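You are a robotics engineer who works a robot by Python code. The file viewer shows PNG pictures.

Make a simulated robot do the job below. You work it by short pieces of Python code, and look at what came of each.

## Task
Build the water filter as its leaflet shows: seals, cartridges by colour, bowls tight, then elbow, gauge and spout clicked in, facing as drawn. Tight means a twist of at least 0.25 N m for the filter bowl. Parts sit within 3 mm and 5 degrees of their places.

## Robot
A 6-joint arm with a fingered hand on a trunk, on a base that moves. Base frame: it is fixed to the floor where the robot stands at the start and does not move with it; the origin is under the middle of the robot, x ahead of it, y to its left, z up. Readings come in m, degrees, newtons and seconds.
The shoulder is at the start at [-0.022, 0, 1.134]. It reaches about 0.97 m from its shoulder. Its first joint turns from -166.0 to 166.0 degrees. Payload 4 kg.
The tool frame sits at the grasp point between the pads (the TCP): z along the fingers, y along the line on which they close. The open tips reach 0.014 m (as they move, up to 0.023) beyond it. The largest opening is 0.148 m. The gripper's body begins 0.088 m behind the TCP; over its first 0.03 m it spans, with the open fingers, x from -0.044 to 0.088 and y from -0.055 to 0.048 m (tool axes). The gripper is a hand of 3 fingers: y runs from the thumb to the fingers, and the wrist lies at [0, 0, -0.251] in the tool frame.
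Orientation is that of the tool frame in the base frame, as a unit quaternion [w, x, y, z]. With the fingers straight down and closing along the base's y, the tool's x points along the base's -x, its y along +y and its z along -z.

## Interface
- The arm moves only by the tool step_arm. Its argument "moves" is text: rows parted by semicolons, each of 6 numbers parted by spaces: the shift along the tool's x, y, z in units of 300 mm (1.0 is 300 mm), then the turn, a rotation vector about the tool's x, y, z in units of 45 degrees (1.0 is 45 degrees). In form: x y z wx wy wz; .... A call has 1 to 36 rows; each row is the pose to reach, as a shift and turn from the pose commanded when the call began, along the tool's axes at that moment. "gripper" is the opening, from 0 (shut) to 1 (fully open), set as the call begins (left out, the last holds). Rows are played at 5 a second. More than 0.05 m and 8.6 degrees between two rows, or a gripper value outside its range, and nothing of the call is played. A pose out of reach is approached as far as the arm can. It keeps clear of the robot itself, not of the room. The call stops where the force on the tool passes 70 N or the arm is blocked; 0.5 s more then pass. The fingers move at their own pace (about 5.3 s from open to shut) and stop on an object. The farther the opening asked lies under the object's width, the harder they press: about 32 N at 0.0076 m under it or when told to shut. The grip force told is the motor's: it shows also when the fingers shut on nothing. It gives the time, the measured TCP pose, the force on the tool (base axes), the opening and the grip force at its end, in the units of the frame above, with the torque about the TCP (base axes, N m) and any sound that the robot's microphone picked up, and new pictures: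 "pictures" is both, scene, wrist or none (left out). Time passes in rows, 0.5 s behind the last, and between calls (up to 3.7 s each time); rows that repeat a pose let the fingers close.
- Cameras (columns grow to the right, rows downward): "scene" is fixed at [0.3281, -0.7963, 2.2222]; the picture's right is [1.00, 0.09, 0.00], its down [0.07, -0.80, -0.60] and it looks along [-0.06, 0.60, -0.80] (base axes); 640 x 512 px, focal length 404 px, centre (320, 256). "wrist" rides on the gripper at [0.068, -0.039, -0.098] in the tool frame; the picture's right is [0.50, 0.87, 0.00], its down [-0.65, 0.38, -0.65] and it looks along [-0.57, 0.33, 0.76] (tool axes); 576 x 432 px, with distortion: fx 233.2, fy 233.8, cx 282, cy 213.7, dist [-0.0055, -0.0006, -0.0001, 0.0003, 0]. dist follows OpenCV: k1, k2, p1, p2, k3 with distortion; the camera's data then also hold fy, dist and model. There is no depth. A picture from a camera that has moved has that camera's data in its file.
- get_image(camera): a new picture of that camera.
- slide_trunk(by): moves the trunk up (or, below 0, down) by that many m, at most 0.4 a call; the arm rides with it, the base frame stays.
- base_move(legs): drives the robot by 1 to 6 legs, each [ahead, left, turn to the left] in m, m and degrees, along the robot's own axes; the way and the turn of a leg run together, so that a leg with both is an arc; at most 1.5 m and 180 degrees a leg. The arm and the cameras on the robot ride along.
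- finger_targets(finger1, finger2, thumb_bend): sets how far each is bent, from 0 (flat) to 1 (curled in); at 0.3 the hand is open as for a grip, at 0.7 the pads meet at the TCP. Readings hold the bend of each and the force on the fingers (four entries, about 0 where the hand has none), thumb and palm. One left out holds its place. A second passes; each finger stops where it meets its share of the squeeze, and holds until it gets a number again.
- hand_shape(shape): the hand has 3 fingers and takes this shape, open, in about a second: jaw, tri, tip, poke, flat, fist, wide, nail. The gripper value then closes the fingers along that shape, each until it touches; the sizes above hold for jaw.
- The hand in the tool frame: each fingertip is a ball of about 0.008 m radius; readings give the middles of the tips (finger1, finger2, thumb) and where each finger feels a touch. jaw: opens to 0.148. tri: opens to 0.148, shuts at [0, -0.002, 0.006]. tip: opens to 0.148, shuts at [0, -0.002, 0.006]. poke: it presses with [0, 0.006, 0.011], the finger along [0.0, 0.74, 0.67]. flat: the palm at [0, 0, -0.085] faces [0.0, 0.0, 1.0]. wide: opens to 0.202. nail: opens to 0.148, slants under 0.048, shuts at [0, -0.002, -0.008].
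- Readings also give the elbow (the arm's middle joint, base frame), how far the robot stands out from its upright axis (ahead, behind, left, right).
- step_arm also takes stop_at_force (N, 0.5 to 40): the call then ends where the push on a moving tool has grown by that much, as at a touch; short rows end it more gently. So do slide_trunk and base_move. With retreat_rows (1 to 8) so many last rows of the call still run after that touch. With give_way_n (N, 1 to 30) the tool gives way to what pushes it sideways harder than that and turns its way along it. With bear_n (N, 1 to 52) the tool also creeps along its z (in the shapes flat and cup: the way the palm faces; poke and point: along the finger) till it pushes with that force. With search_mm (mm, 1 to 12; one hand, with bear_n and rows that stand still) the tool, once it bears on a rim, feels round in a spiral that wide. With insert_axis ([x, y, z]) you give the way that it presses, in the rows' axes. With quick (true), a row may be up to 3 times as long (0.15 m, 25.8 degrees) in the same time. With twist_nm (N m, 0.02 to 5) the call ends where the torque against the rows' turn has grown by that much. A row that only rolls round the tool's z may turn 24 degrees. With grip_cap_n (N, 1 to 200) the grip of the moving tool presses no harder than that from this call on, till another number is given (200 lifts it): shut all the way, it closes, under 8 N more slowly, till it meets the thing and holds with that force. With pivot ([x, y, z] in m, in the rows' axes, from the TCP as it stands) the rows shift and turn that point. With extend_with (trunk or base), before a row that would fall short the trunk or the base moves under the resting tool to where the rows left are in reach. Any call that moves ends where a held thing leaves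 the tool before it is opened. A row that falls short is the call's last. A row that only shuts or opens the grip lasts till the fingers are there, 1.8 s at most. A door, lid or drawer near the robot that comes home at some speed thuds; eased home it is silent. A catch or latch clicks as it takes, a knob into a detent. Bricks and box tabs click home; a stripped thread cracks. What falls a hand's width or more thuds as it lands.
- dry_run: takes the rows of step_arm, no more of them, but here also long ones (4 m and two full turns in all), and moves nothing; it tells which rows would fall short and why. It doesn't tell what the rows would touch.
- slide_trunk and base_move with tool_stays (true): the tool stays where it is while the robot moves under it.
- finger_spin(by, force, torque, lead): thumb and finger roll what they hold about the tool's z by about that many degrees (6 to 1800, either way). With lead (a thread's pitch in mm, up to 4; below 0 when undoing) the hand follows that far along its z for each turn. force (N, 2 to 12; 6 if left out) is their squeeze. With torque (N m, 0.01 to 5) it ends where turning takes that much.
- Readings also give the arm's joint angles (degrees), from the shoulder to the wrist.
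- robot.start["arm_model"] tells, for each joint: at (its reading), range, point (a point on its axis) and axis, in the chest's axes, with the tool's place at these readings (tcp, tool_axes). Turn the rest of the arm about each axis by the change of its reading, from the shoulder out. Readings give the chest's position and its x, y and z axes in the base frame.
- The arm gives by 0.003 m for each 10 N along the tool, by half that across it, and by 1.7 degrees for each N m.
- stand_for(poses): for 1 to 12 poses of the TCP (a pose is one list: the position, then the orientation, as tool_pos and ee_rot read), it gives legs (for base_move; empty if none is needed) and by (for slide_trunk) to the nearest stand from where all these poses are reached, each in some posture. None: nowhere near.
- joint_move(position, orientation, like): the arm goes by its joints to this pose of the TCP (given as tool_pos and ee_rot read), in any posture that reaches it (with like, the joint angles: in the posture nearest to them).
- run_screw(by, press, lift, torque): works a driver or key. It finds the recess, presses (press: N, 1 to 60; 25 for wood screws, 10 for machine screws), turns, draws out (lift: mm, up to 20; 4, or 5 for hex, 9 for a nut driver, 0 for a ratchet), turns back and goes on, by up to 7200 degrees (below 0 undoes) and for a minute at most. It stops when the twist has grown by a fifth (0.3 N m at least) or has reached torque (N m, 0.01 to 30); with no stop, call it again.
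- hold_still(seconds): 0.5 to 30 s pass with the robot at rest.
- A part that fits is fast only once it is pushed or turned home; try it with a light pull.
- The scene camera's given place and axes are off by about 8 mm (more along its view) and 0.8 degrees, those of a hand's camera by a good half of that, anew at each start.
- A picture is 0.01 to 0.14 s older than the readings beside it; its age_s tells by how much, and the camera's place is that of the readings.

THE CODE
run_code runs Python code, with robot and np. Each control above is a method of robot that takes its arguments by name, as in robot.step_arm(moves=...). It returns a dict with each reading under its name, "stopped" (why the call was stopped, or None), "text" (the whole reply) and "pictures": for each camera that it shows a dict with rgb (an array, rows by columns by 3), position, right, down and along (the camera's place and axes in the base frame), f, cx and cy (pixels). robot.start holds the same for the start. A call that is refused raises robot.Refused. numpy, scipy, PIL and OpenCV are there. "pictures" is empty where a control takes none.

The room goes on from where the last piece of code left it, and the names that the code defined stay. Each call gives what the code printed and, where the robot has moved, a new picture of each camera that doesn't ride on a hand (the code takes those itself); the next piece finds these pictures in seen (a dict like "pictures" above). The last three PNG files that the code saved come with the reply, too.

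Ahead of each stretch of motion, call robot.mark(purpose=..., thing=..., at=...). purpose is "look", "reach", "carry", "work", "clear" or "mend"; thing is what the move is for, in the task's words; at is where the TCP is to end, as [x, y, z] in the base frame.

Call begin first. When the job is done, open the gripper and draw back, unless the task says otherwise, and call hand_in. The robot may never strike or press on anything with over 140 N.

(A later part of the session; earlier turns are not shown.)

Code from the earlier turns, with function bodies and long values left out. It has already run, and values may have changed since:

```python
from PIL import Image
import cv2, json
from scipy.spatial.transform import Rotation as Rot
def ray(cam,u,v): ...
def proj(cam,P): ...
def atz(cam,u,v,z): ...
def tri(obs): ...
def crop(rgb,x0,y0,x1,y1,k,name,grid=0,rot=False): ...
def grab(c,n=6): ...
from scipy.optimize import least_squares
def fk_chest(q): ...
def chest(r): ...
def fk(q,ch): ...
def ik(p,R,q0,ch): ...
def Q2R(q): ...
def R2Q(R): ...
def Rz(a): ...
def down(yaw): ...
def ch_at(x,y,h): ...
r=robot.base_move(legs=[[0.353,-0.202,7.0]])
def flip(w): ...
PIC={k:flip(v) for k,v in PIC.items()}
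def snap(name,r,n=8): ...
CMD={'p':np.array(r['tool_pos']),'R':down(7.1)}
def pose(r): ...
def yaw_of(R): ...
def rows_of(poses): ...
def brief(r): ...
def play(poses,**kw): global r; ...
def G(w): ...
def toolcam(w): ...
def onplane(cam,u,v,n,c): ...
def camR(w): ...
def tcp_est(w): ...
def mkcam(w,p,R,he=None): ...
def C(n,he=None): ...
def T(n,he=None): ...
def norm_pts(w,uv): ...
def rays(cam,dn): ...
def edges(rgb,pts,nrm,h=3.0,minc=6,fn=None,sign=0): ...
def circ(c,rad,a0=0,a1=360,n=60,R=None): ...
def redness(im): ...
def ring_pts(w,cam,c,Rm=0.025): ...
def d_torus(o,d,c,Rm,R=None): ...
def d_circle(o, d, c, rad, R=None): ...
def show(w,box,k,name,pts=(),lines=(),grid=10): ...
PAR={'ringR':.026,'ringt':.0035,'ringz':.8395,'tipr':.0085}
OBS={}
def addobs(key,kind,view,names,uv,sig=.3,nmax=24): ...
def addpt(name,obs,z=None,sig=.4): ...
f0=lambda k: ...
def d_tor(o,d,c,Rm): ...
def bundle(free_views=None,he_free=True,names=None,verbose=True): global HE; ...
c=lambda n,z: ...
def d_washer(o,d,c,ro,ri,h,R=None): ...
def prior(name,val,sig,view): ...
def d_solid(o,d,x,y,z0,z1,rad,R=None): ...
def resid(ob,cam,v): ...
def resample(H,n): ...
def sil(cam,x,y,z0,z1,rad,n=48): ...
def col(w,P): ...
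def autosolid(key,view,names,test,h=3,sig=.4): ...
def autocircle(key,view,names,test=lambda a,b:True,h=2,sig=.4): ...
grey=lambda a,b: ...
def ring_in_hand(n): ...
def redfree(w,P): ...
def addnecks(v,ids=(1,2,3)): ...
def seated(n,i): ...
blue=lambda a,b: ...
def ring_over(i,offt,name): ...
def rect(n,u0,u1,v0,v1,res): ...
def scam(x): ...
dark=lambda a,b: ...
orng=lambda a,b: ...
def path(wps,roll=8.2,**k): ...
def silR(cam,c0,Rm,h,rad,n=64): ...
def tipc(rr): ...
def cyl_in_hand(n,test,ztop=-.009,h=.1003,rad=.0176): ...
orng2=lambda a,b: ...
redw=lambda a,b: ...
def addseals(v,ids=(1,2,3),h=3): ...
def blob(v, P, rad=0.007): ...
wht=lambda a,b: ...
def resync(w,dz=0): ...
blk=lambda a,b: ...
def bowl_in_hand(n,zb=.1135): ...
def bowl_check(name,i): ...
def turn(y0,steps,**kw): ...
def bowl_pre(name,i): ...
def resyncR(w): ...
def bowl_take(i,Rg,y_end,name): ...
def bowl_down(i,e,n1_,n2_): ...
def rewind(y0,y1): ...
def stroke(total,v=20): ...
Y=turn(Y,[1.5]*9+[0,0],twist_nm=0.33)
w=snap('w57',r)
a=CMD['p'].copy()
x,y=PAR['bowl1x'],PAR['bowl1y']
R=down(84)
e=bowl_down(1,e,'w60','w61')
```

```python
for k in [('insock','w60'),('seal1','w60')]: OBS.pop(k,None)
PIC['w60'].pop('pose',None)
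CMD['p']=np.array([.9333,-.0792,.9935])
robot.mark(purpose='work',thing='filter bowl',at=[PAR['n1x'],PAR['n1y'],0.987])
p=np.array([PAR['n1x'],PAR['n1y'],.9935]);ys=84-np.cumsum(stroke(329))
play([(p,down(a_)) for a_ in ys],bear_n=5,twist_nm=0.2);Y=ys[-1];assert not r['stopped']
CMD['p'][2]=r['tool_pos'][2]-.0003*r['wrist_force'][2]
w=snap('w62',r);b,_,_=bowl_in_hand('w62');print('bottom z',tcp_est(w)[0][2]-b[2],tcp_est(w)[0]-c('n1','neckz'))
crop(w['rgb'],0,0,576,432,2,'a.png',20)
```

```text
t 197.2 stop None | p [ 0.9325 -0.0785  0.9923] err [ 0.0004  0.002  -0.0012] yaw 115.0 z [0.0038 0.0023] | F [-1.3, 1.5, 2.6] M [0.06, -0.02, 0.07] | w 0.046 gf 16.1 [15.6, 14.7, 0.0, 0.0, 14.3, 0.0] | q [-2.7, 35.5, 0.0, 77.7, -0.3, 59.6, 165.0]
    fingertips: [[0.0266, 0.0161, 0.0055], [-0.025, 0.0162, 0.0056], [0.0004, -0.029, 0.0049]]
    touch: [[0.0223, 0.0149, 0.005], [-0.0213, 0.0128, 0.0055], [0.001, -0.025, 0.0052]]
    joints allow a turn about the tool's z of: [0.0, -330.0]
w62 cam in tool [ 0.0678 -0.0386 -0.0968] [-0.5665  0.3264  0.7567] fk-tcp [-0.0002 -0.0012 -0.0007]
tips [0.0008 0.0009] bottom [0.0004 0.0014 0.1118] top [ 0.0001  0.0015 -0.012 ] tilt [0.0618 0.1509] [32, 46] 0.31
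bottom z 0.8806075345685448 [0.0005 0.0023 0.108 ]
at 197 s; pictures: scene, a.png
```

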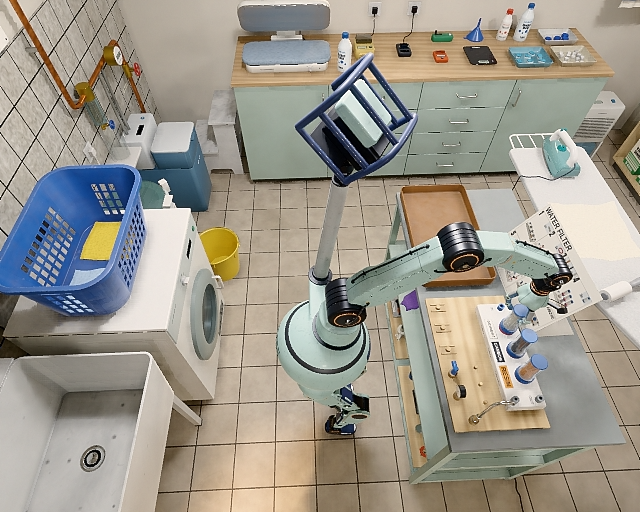

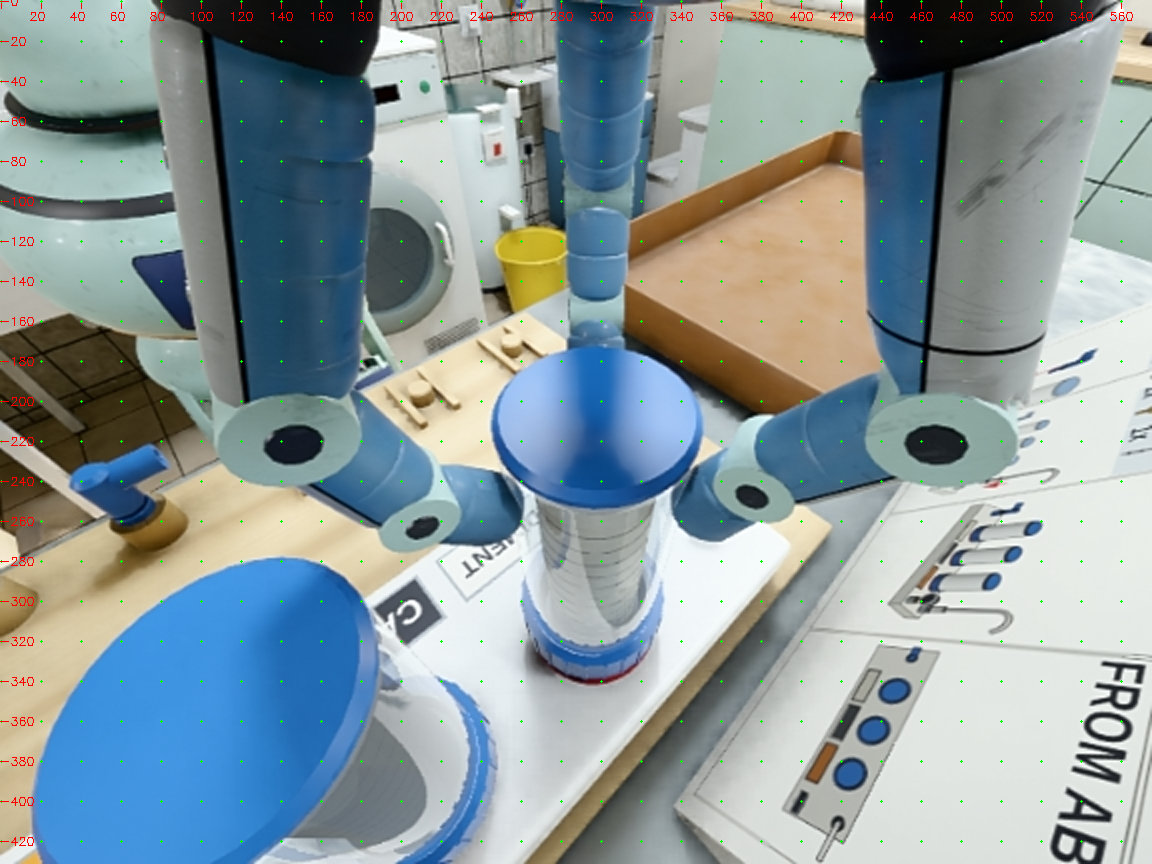

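```python
Y=rewind(Y,85);snap('w63',r);Y=turn(Y,stroke(330),bear_n=5,twist_nm=0.2);assert not r['stopped']
w=snap('w64',r);b,_,_=bowl_in_hand('w64');zb=tcp_est(w)[0][2]-b[2];print('bottom z',zb);assert zb<.8792
Y=rewind(Y,85);snap('w65',r);Y=turn(Y,stroke(330,18),bear_n=5,twist_nm=0.2);assert not r['stopped']
w=snap('w66',r);b,_,_=bowl_in_hand('w66');print('bottom z',tcp_est(w)[0][2]-b[2])
Y=rewind(Y,85);snap('w67',r);Y=turn(Y,[6,12,14,14,12,10,8]+[6]*28,bear_n=4,twist_nm=0.17);print(Y)
w=snap('w68',r);b,_,_=bowl_in_hand('w68');print('bottom z',tcp_est(w)[0][2]-b[2]);crop(w['rgb'],0,0,576,432,2,'a.png',20)
```

```text
t 201.6 stop None | p [ 0.9324 -0.0795  0.9924] err [ 0.0003  0.001  -0.0026] yaw 85.2 z [-0.0029 -0.0027] | F [-0.3, -0.7, 0.7] M [0.02, -0.05, -0.02] | w 0.0576 gf 0.1 [0.0, 0.0, 0.0, 0.0, 0.0, 0.0] | q [-2.8, 35.6, 0.0, 77.1, -0.6, 60.4, -165.1]
    fingertips: [[0.0314, 0.0182, 0.0053], [-0.0302, 0.0179, 0.0061], [-0.0004, -0.0363, 0.006]]
    joints allow a turn about the tool's z of: [330.0, 0.0]
t 202.9 stop None | p [ 0.9323 -0.0795  0.9919] err [ 0.0002  0.001  -0.0031] yaw 85.1 z [-0.0044 -0.0041] | F [-0.4, -0.2, 0.1] M [-0.06, -0.02, 0.02] | w 0.0467 gf 15.9 [13.8, 13.6, 0.0, 0.1, 13.0, 0.0] | q [-2.8, 35.6, 0.0, 77.2, -0.6, 60.3, -164.9]
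    mean force: [-0.31, 0.35, 0.08]
    fingertips: [[0.0271, 0.0151, 0.0043], [-0.0251, 0.0149, 0.0047], [-0.0008, -0.0304, 0.0051]]
    touch: [[0.0223, 0.0134, 0.0047], [-0.0216, 0.0118, 0.0052], [0.0011, -0.0253, 0.0053]]
    joints allow a turn about the tool's z of: [330.0, 0.0]
w63 cam in tool [ 0.0673 -0.0386 -0.0976] [-0.5656  0.3275  0.7568] fk-tcp [ 0.0003 -0.0006  0.0013]
t 207.2 stop None | p [ 0.9322 -0.0797  0.9886] err [ 0.0001  0.0008 -0.0033] yaw 115.1 z [ 0. -0.] | F [-2.5, -0.8, 4.5] M [-0.07, 0.0, 0.02] | w 0.0476 gf 16.6 [15.6, 14.7, 0.0, 0.0, 12.6, 0.0] | q [-2.7, 35.9, 0.0, 77.4, -0.4, 59.8, 165.0]
    fingertips: [[0.0271, 0.0151, 0.0043], [-0.0251, 0.0149, 0.0047], [-0.0002, -0.0282, 0.0044]]
    touch: [[0.0221, 0.0135, 0.005], [-0.0205, 0.012, 0.0051], [0.0013, -0.0243, 0.0051]]
    joints allow a turn about the tool's z of: [0.0, -330.0]
w64 cam in tool [ 0.0669 -0.0389 -0.0968] [-0.5671  0.3279  0.7556] fk-tcp [-0.0014 -0.0001  0.    ]
tips [0.0011 0.0013] bottom [0.     0.0008 0.112 ] top [-0.0003  0.0012 -0.0117] tilt [0.1742 0.1552] [36, 46] 0.36
bottom z 0.8766734375035226
t 212.6 stop None | p [ 0.932  -0.0783  0.99  ] err [-0.0001  0.0022 -0.0008] yaw 84.9 z [-0.0013  0.0015] | F [0.5, 0.8, 0.5] M [0.01, -0.01, 0.01] | w 0.0576 gf 0.0 [0.1, 0.0, 0.0, 0.0, 0.0, 0.0] | q [-2.7, 35.8, 0.0, 77.2, -0.3, 59.9, -165.0]
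    fingertips: [[0.0309, 0.0179, 0.0044], [-0.032, 0.0166, 0.0061], [0.0001, -0.0369, 0.0061]]
    joints allow a turn about the tool's z of: [330.0, 0.0]
t 214.0 stop None | p [ 0.9329 -0.0799  0.9895] err [ 0.0008  0.0006 -0.0012] yaw 84.9 z [-0.0013  0.0015] | F [-1.2, 0.0, 0.4] M [-0.03, 0.0, 0.04] | w 0.0446 gf 16.2 [15.0, 14.0, 0.0, 0.0, 13.9, 0.0] | q [-2.7, 35.9, 0.0, 77.3, -0.3, 59.8, -164.9]
    mean force: [-0.18, -0.32, 0.24]
    fingertips: [[0.0263, 0.0158, 0.0059], [-0.0263, 0.0148, 0.0047], [0.0, -0.0289, 0.0054]]
    touch: [[0.0233, 0.0148, 0.0055], [-0.0218, 0.0121, 0.0049], [0.0014, -0.0241, 0.005]]
    joints allow a turn about the tool's z of: [330.0, 0.0]
w65 cam in tool [ 0.0661 -0.0393 -0.0982] [-0.5654  0.3273  0.757 ] fk-tcp [-0.0007  0.0009 -0.0003]
t 218.6 stop None | p [ 0.9323 -0.0784  0.9854] err [ 0.0002  0.0021 -0.0041] yaw 115.2 z [0.0021 0.0034] | F [-2.3, -0.1, 4.5] M [0.01, 0.04, 0.07] | w 0.0459 gf 15.8 [16.6, 14.9, 0.0, 0.0, 14.2, 0.0] | q [-2.7, 36.0, 0.0, 77.7, -0.2, 59.1, 164.7]
    fingertips: [[0.0269, 0.0152, 0.0046], [-0.0256, 0.0152, 0.0044], [-0.0003, -0.0284, 0.0046]]
    touch: [[0.0227, 0.0139, 0.0052], [-0.0219, 0.0135, 0.0053], [0.0016, -0.0232, 0.0045]]
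    joints allow a turn about the tool's z of: [0.0, -330.0]
w66 cam in tool [ 0.0669 -0.0401 -0.0971] [-0.566   0.3272  0.7566] fk-tcp [-0.0005 -0.0003  0.0009]
tips [0.0006 0.0013] bottom [0.0003 0.0024 0.1121] top [-0.      0.0023 -0.0116] tilt [-0.0135  0.1654] [35, 44] 0.3
bottom z 0.8735145193488016
t 223.5 stop None | p [ 0.9336 -0.0786  0.9873] err [ 0.0015  0.0019 -0.0003] yaw 85.1 z [-0.0055  0.0031] | F [0.1, 0.2, 0.2] M [0.0, 0.02, 0.02] | w 0.0572 gf 0.0 [0.0, 0.1, 0.0, 0.0, 0.0, 0.0] | q [-2.7, 36.1, 0.0, 77.2, -0.2, 59.8, -165.2]
    fingertips: [[0.0323, 0.0171, 0.0059], [-0.0304, 0.0177, 0.0059], [0.0006, -0.0357, 0.0062]]
    joints allow a turn about the tool's z of: [330.0, 0.0]
t 224.8 stop None | p [ 0.932  -0.0796  0.987 ] err [-0.0001  0.0009 -0.0006] yaw 85.1 z [-0.0055  0.0031] | F [-1.8, -0.7, 0.2] M [0.0, 0.06, 0.0] | w 0.0466 gf 16.4 [15.0, 13.8, 0.0, 0.1, 12.8, 0.1] | q [-2.7, 36.1, 0.0, 77.3, -0.2, 59.7, -165.1]
    mean force: [-0.76, -0.07, 0.18]
    fingertips: [[0.0275, 0.0158, 0.0053], [-0.0256, 0.0149, 0.0046], [0.0001, -0.0287, 0.0049]]
    touch: [[0.0217, 0.013, 0.0052], [-0.0222, 0.0116, 0.0045], [0.0003, -0.0242, 0.0052]]
    joints allow a turn about the tool's z of: [330.0, 0.0]
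w67 cam in tool [ 0.0669 -0.0394 -0.0974] [-0.5662  0.3263  0.7571] fk-tcp [-0.0001  0.001   0.0003]
t 228.1 stop stopped in row 14: the torque grew by the amount asked; the commanded pose is now the measured one | p [ 0.9325 -0.0804  0.9852] err [ 0.0004  0.0001 -0.0018] yaw -24.1 z [-0.0008 -0.0039] | F [-0.8, -0.8, -0.3] M [0.04, 0.06, 0.17] | w 0.0466 gf 16.1 [14.8, 14.7, 0.0, 0.1, 14.0, 0.0] | q [-2.7, 36.1, 0.0, 77.6, -0.6, 59.3, -55.8]
    fingertips: [[0.0265, 0.0149, 0.0061], [-0.0252, 0.0143, 0.0054], [-0.0003, -0.0294, 0.0056]]
    touch: [[0.0229, 0.0127, 0.0066], [-0.0202, 0.0109, 0.0054], [0.0009, -0.0243, 0.0059]]
    joints allow a turn about the tool's z of: [220.0, -110.0]
    stopped in row 14: the torque grew by the amount asked; the commanded pose is now the measured one
-24.125585719534428
w68 cam in tool [ 0.0681 -0.0397 -0.0981] [-0.5661  0.3275  0.7565] fk-tcp [-0.0008  0.0004  0.0005]
tips [0.0008 0.0002] bottom [0.0007 0.0009 0.1132] top [ 0.0001  0.0011 -0.0105] tilt [0.0899 0.2815] [26, 31] 0.31
bottom z 0.872758819940215
at 228 s; pictures: scene, a.png
```

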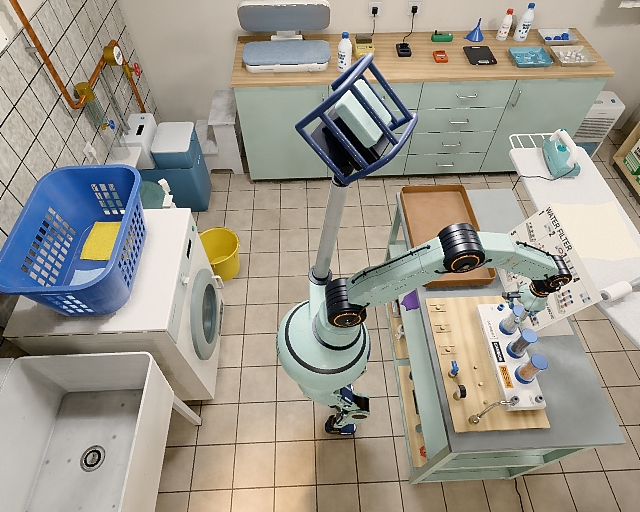

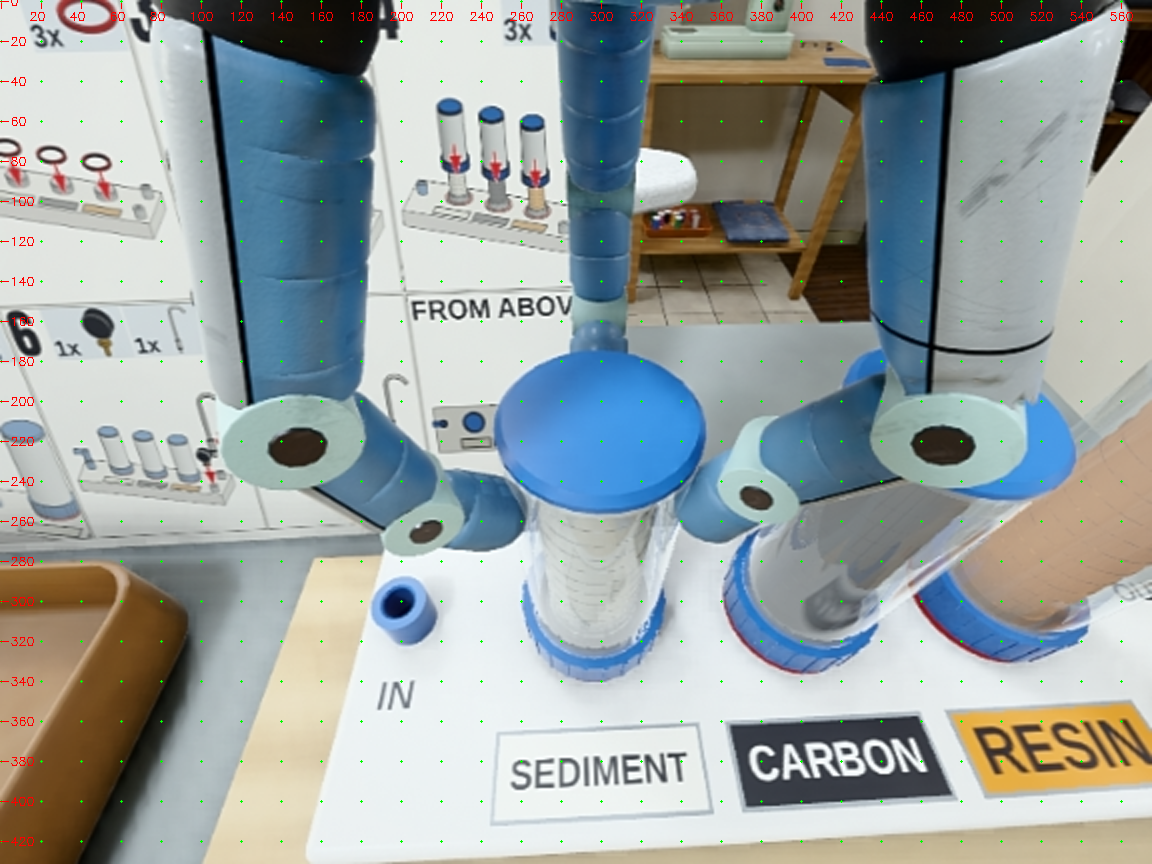

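```python
Y=turn(Y,[1.5]*9+[0,0],twist_nm=0.27)
print(Y)
def tile(items,name,k=5,S=90,cols=3):
    ims=[]
    for v,P in items:
        u,v_=np.round(proj(C(v),P)).astype(int);x0=int(np.clip(u-S//2,0,576-S));y0=int(np.clip(v_-S//2,0,432-S))
        crop(PIC[v]['rgb'],x0,y0,x0+S,y0+S,k,name,10);im=np.array(Image.open(name));cv2.putText(im,v,(S*k-60,S*k-10),0,.7,(255,0,0),2);ims.append(im)
    while len(ims)%cols: ims.append(ims[0]*0)
    Image.fromarray(np.vstack([np.hstack(ims[i:i+cols]) for i in range(0,len(ims),cols)])).save(name)
tile([(v,[.734,-.245,.87]) for v in ('w1','w2','w38','w62','w66','w64')],'a.png',k=6,S=76)
crop(PIC['w3']['rgb'],330,330,440,432,7,'b.png',10)
crop(PIC['w68']['rgb'],0,140,130,260,9,'c.png')
```

```text
t 229.6 stop stopped in row 4: the torque grew by the amount asked; the commanded pose is now the measured one | p [ 0.9327 -0.0807  0.9853] err [ 0.0006 -0.0002  0.    ] yaw -27.8 z [0. 0.] | F [0.4, -0.4, 0.5] M [0.06, 0.04, 0.4] | w 0.0465 gf 16.0 [15.5, 14.1, 0.1, 0.0, 14.3, 0.0] | q [-2.6, 36.1, 0.0, 77.5, -0.5, 59.4, -52.2]
    fingertips: [[0.0284, 0.0137, 0.0058], [-0.0249, 0.0147, 0.0056], [-0.0003, -0.0294, 0.0056]]
    touch: [[0.0235, 0.0115, 0.006], [-0.0213, 0.0124, 0.0045], [0.0006, -0.0246, 0.0045]]
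    joints allow a turn about the tool's z of: [220.0, -120.0]
    stopped in row 4: the torque grew by the amount asked; the commanded pose is now the measured one
-27.766836072617604
at 230 s; pictures: scene, a.png, b.png, c.png
```

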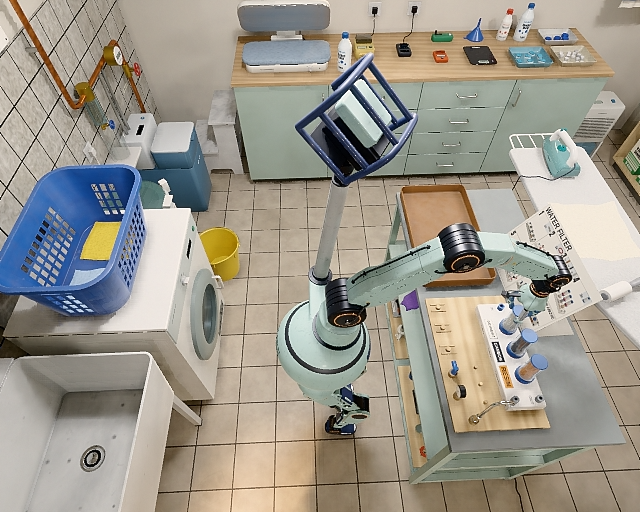

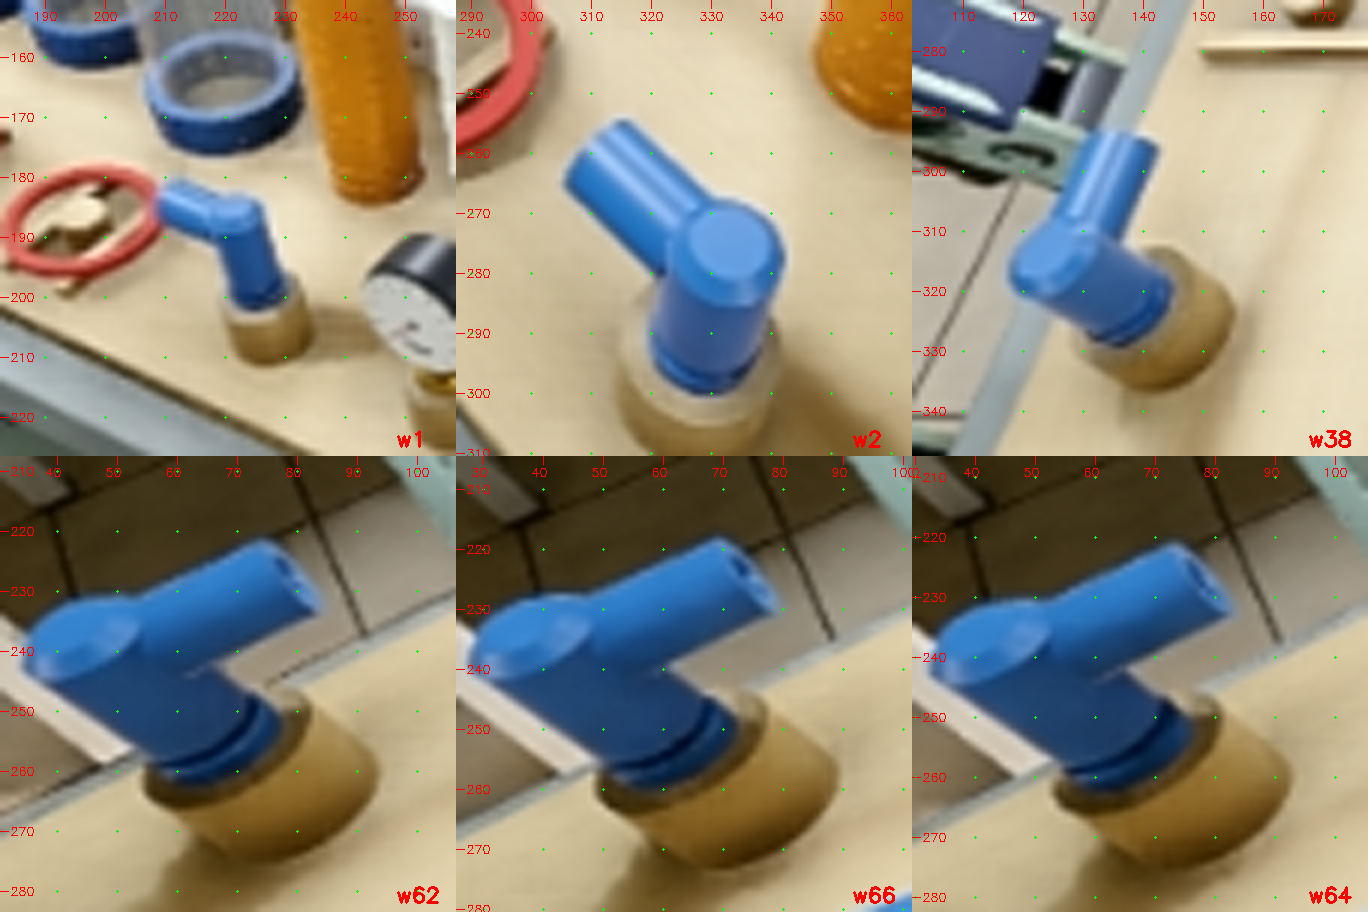

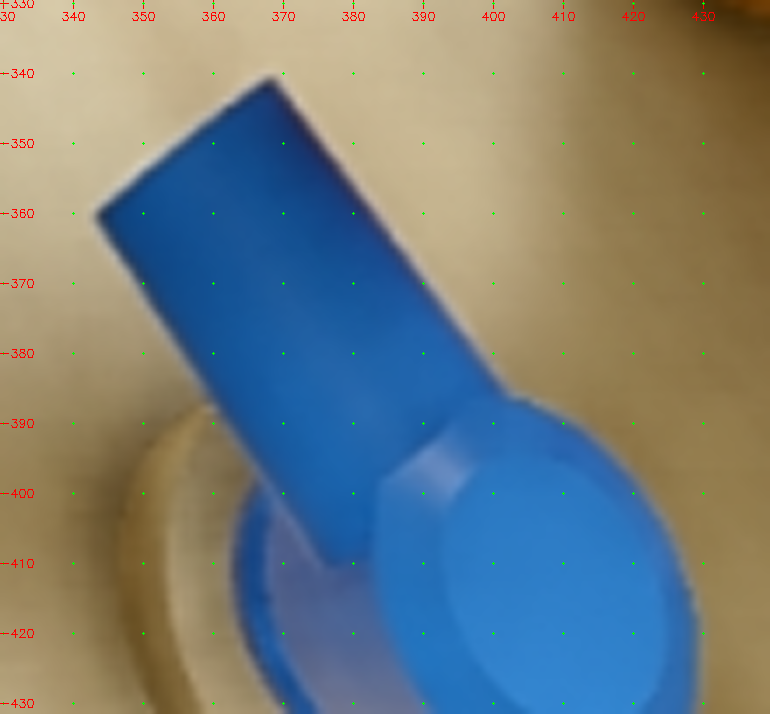

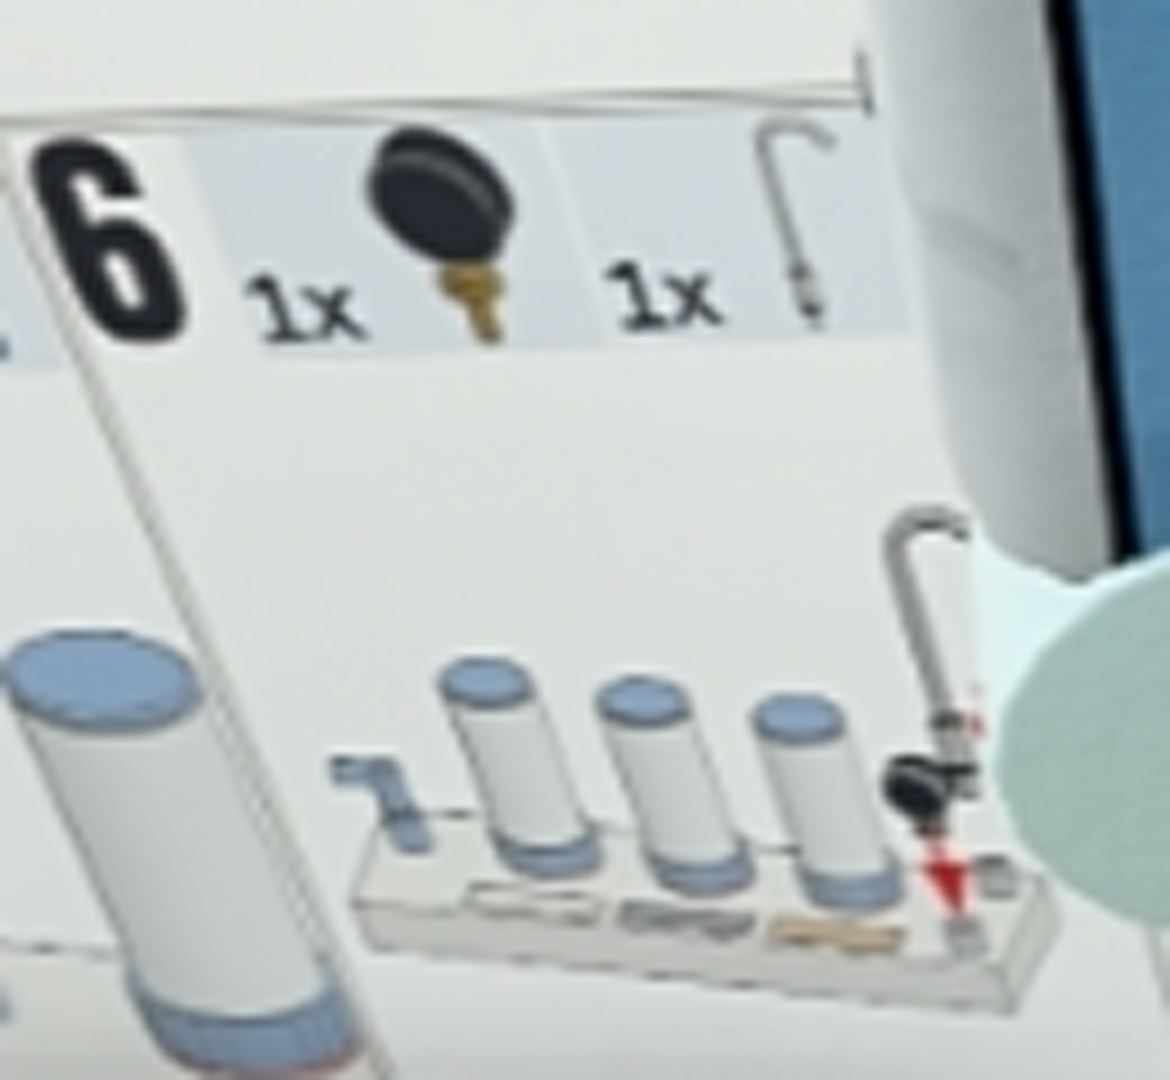

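```python
def Raxis(a):
    a=np.array(a,float);a/=np.linalg.norm(a);u=np.cross([0,0,1],a) if abs(a[2])<.9 else np.cross([0,1,0],a);u/=np.linalg.norm(u);return np.array([u,np.cross(a,u),a]).T
# a model is a list of cylinders (start, axis, length, radius) in the part's frame
def d_model(o,d,M,p,Rm):
    return np.min([d_solid(o,d,*(p+Rm@np.array(s0)),(p+Rm@np.array(s0))[2]+L,rad,Rm@Raxis(ax)) for s0,ax,L,rad in M],axis=0)
def model_sil(w,cam,M,p,Rm,n=48):
    Ps=[];Ns=[]
    for s0,ax,L,rad in M:
        P,N=silR(cam,p+Rm@np.array(s0),Rm@Raxis(ax),L,rad,n);o,d=rays(cam,norm_pts(w,P));k=d_model(o,d,M,p,Rm)>-.00025;Ps.append(P[k]);Ns.append(N[k])
    return np.vstack(Ps),np.vstack(Ns)
def model_edges(w,cam,M,p,Rm,test,h=3,n=48):
    P,N=model_sil(w,cam,M,p,Rm,n);E,ok=edges(w['rgb'],P,N,h);ok&=test(col(w,E-1.5*N),col(w,E+2*N));return E[ok]
# elbow: origin where the pipe's axis meets the body's; pipe along +x
def elbowM(g): return [((0,0,-g[0]),(0,0,1),g[0]+g[1],g[2]),((0,0,0),(1,0,0),g[3],g[4])]
g=np.array([.024,.006,.009,.032,.007])
ep,_=tri([(C('w2'),332.8,274.8),(C('w3'),408.8,414),(C('w38'),123.8,314.8)]);ee,_=tri([(C('w3'),355.7,350.3),(C('w62'),79,227.7),(C('w66'),74.3,225)]);print(ep,ee)
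x=np.r_[ep[:2],ee[2],98,g];vs=['w2','w3','w4','w26','w27','w38','w62','w64','w66']
for hh in (5,3,2):
    Es={v:model_edges(PIC[v],C(v),elbowM(x[4:]),x[:3],Rz(x[3]),blue,hh*(2 if v in('w3','w4','w26','w27') else 1)) for v in vs}
    rs=[rays(C(v),norm_pts(PIC[v],Es[v])) for v in vs if len(Es[v])]
    def f(z): 
        sh=z[9:].reshape(-1,3)
        return np.concatenate([d_model(o+s_,d,elbowM(z[4:9]),z[:3],Rz(z[3]))/.0003 for (o,d),s_ in zip(rs,sh)]+[sh.ravel()/.0005])
    q=least_squares(f,np.r_[x,np.zeros(3*len(rs))],loss='soft_l1',x_scale=np.r_[[1e-3]*3,1,[1e-3]*(5+3*len(rs))]);x=q.x[:9]
print(x,np.std(q.fun),{v:len(e) for v,e in Es.items()});EL=x.copy()
print('manifold heading',np.degrees(np.arctan2(PAR['n1y']-PAR['n3y'],PAR['n1x']-PAR['n3x'])),np.degrees(np.arctan2(PAR['outy']-PAR['gy'],PAR['outx']-PAR['gx'])))
print('stand top',tri([(C('w2'),328.3,293.5),(C('w62'),68.5,256.8),(C('w66'),63,254.6)]))
show(PIC['w2'],(295,245,360,315),10,'a.png',[Es['w2'],model_sil(PIC['w2'],C('w2'),elbowM(x[4:]),x[:3],Rz(x[3]))[0]])
tile([(v,[.745,-.32,.875]) for v in ('w1','w2','w26','w27','w41','w45')],'b.png',k=5,S=92)
crop(PIC['w36']['rgb'],430,255,576,370,9,'c.png')
```

```text
[ 0.7302 -0.2582  0.8899] [ 0.7257 -0.2288  0.8808]
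[ 0.7297 -0.2575  0.8813 97.7958  0.0282  0.0076  0.0087  0.0278  0.0079] 0.9112312803886737 {'w2': 69, 'w3': 51, 'w4': 28, 'w26': 20, 'w27': 18, 'w38': 61, 'w62': 36, 'w64': 62, 'w66': 59}
manifold heading 97.94800572855881 8.074231891425756
stand top (array([ 0.729 , -0.2575,  0.851 ]), [0.0011, 0.0013, 0.0003])
at 230 s; pictures: a.png, b.png, c.png
```

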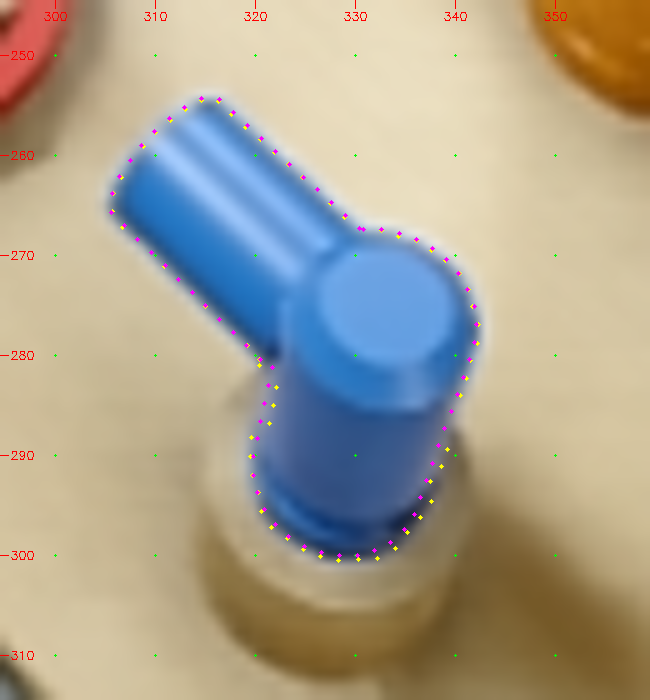

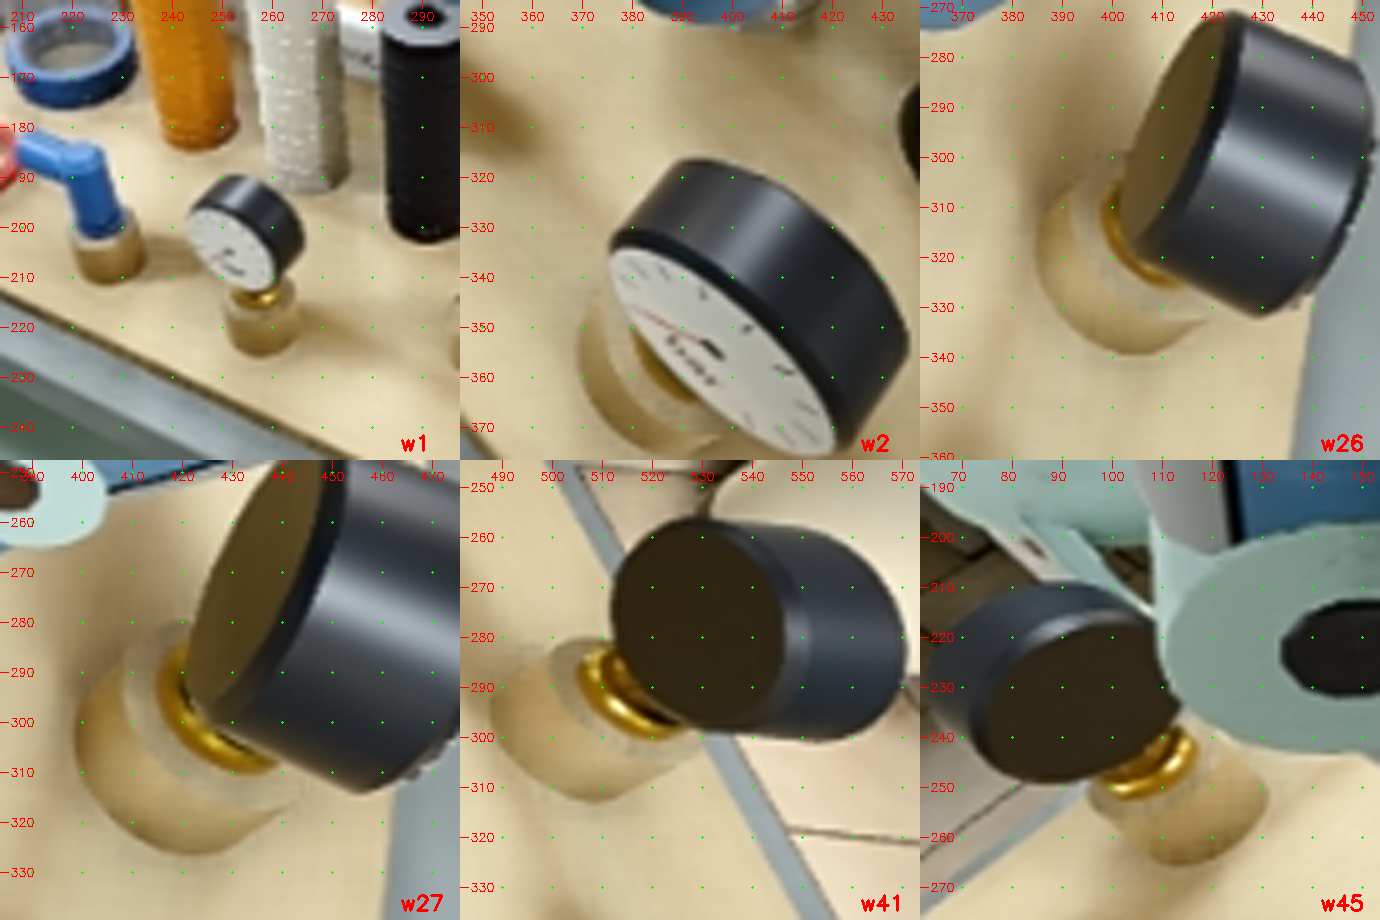

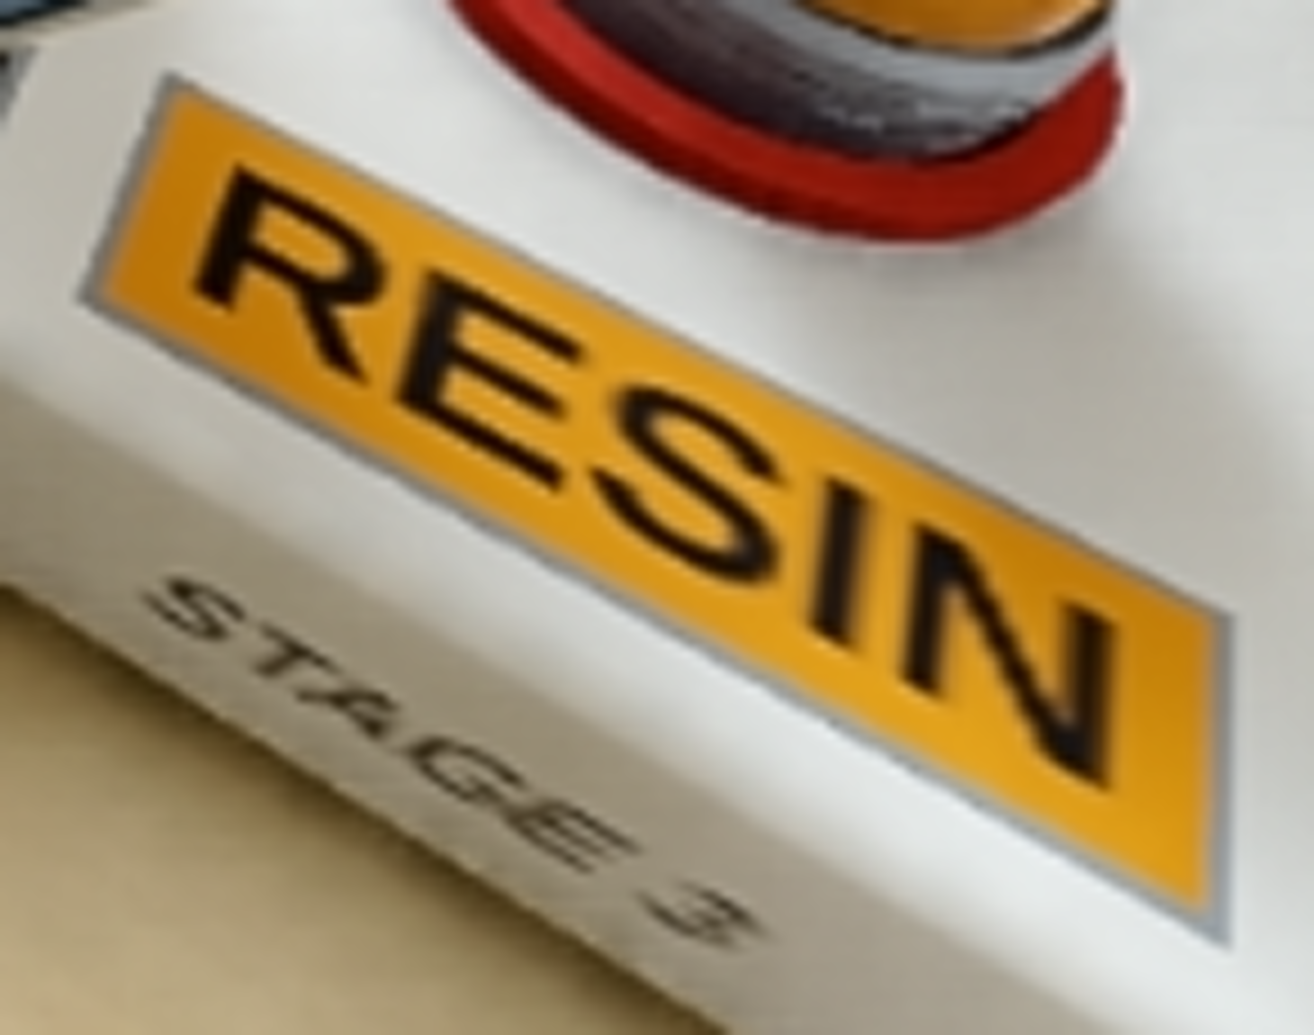

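```python
a=CMD['p'].copy()
robot.mark(purpose='clear',thing='filter bowl',at=[a[0],a[1],1.05])
play([(a,CMD['R'])],gripper=G(0.064))
w=snap('w69',r);autosolid('insock','w69',['inx','iny','topz','sockz','sockr'],blue);bundle(['w69'],False);resync(w);resyncR(w);a=CMD['p'].copy()
x,y=EL[:2];R=down(-52)
robot.mark(purpose='reach',thing='elbow',at=[x,y,0.887])
play(path([(np.r_[a[:2],1.06],down(-30)),([.83,-.15,1.04],down(-42)),([x,y,0.96],R),([x,y,0.918],R)],step=0.036,blend=0.025),gripper=G(0.069))
w=snap('w70',r)
def fit_model(v,cam,M,p0,R0,test,dof='xyz',hs=(6,3,2),n=48,pri=None):
    w=PIC[v];x=np.zeros(6);idx={'xyz':[0,1,2],'xyzw':[0,1,2,5],'xyw':[0,1,5],'all':list(range(6))}[dof]
    def un(z):
        x=np.zeros(6);x[idx]=z;return p0+x[:3],Rot.from_rotvec(x[3:]).as_matrix()@R0
    z=np.zeros(len(idx))
    for hh in hs:
        E=model_edges(w,cam,M,*un(z),test,hh,n);o,d=rays(cam,norm_pts(w,E))
        q=least_squares(lambda z:np.r_[d_model(o,d,M,*un(z))/.0003,(z/np.array(pri)[idx]) if pri is not None else []],z,loss='soft_l1',x_scale=np.array([1e-3]*3+[.02]*3)[idx]);z=q.x
    print(v,'fit',len(E),'rms mm',round(np.std(q.fun)*.3,2),'sd',np.sqrt(np.diag(np.linalg.pinv(q.jac.T@q.jac))))
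    return (*un(z),E)
EM=elbowM(EL[4:])
pe,Re,E=fit_model('w70',C('w70'),EM,EL[:3],Rz(EL[3]),blue,'xyw');print(pe,pe-tcp_est(w)[0],np.degrees(np.arctan2(Re[1,0],Re[0,0])))
show(w,(180,170,520,370),4,'a.png',[E],grid=20)
```

```text
t 230.9 stop None | p [ 0.9327 -0.0806  0.9853] err [ 0.0006 -0.0001  0.0001] yaw -28.5 z [-0.001  -0.0039] | F [0.1, -0.5, -0.3] M [0.0, 0.04, -0.02] | w 0.0643 gf 0.1 [0.0, 0.1, 0.0, 0.0, 0.0, 0.0] | q [-2.6, 36.1, 0.0, 77.5, -0.5, 59.4, -51.5]
    mean force: [0.05, -0.2, 0.21]
    fingertips: [[0.0351, 0.0198, 0.0061], [-0.0348, 0.0204, 0.0062], [0.0002, -0.04, 0.0064]]
    joints allow a turn about the tool's z of: [220.0, -120.0]
w69 cam in tool [ 0.0673 -0.0387 -0.0968] [-0.5653  0.3285  0.7566] fk-tcp [-0.0003 -0.0003  0.0008]
w69 dp [ 0.1 -0.   0.2] [ 0.   -0.01 -0.01] p [ 0.9331 -0.081   0.9856]

worst [(0.3, 'inx', 'w69')]
resync [ 0.001  -0.0006  0.0004]
[(array([-0.001 , -0.0039]), -28.49), (array([-0.0016, -0.0021]), -28.41), (array([-0.0015, -0.0022]), -28.51)]
t 234.2 stop None | p [ 0.7292 -0.2566  0.9184] err [-0.0005  0.0009  0.0004] yaw -51.7 z [0.0027 0.0009] | F [-0.2, 0.2, 0.7] M [-0.03, -0.01, -0.01] | w 0.0675 gf 0.1 [0.1, 0.0, 0.0, 0.0, 0.0, 0.0] | q [18.7, 18.7, 0.0, 126.0, 5.2, 28.5, -54.2]
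    fingertips: [[0.0368, 0.0212, 0.0055], [-0.0363, 0.0205, 0.006], [0.0013, -0.0423, 0.0063]]
    joints allow a turn about the tool's z of: [220.0, -120.0]
w70 cam in tool [ 0.0682 -0.0392 -0.0983] [-0.5665  0.3273  0.7563] fk-tcp [-0.0015 -0.0005  0.0011]
w70 fit 64 rms mm 0.39 sd [0.0001 0.0001 0.0061]
[ 0.7299 -0.2582  0.8813] [ 0.0011 -0.0013 -0.0379] 97.50377183348857
at 234 s; pictures: scene, a.png
```

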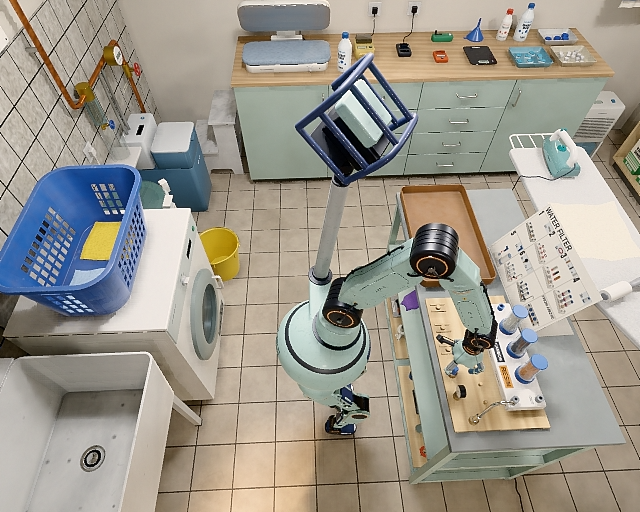

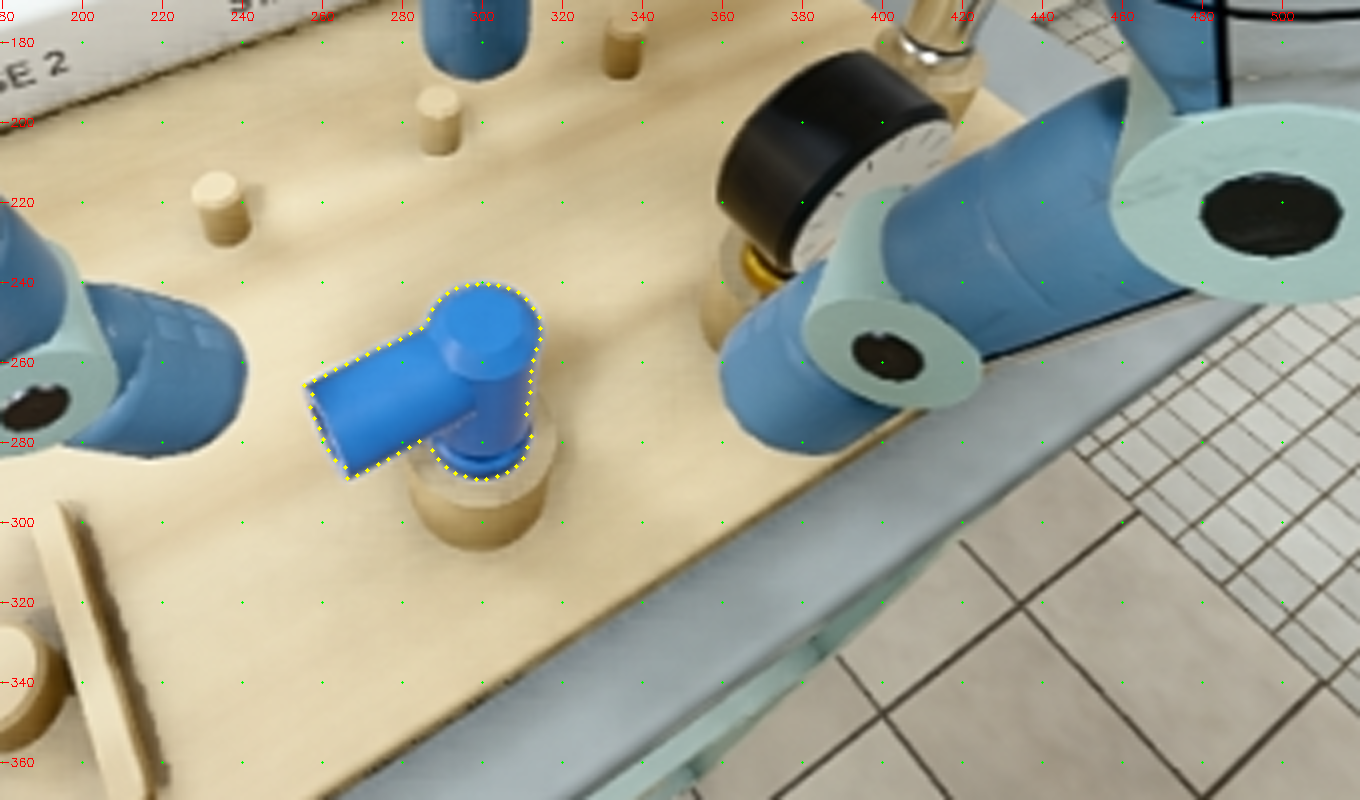

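```python
p=CMD['p']+[.0006,-.0009,0]
play([(np.r_[p[:2],z],R) for z in (.910,.899,.891,.8865)])
w=snap('w71',r)
pe,Re,E=fit_model('w71',C('w71'),EM,EL[:3],Rz(EL[3]),blue,'xyw');print(pe-tcp_est(w)[0])
show(w,(180,130,520,330),4,'a.png',[E],grid=20)
assert max(r['finger forces'])<.5 and np.linalg.norm((pe-tcp_est(w)[0])[:2])<.002
play([(CMD['p'],R)]*3,gripper=0,grip_cap_n=12)
w=snap('w72',r);crop(w['rgb'],180,150,420,330,5,'b.png',20)
```

```text
t 235.5 stop None | p [ 0.7292 -0.2571  0.8859] err [-0.0011  0.0013 -0.0006] yaw -51.7 z [0.0027 0.0009] | F [0.3, -0.6, -0.8] M [0.0, 0.01, 0.04] | w 0.0675 gf 0.1 [0.1, 0.0, 0.0, 0.0, 0.0, 0.1] | q [18.5, 23.4, 0.0, 126.0, 6.1, 23.7, -55.0]
    fingertips: [[0.0368, 0.0212, 0.0055], [-0.0363, 0.0205, 0.006], [0.0013, -0.0423, 0.0063]]
    joints allow a turn about the tool's z of: [220.0, -120.0]
w71 cam in tool [ 0.0671 -0.0393 -0.0971] [-0.5663  0.3265  0.7567] fk-tcp [ 0.0006 -0.0003  0.0011]
w71 fit 64 rms mm 0.29 sd [0.0001 0.0001 0.0078]
[-0.0007 -0.0005 -0.0048]
t 238.2 stop None | p [ 0.7291 -0.2569  0.886 ] err [-0.0012  0.0015 -0.0005] yaw -51.7 z [0.0027 0.0009] | F [0.3, -0.1, -0.2] M [-0.01, 0.0, 0.01] | w 0.0252 gf 12.5 [11.0, 10.0, 0.0, 0.1, 9.8, 0.1] | q [18.5, 23.4, 0.0, 126.1, 6.1, 23.8, -55.0]
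    mean force: [-0.1, 0.27, 0.33]
    fingertips: [[0.0265, 0.015, 0.0053], [-0.0134, 0.0071, 0.0049], [0.0, -0.0157, 0.0052]]
    touch: [[0.0246, 0.0134, 0.0063], [-0.0082, 0.0037, 0.0053], [0.0008, -0.0089, 0.0055]]
    joints allow a turn about the tool's z of: [220.0, -120.0]
w72 cam in tool [ 0.0669 -0.0394 -0.097 ] [-0.566   0.3268  0.7568] fk-tcp [-0.0007 -0.0002  0.0006]
at 238 s; pictures: scene, a.png, b.png
```

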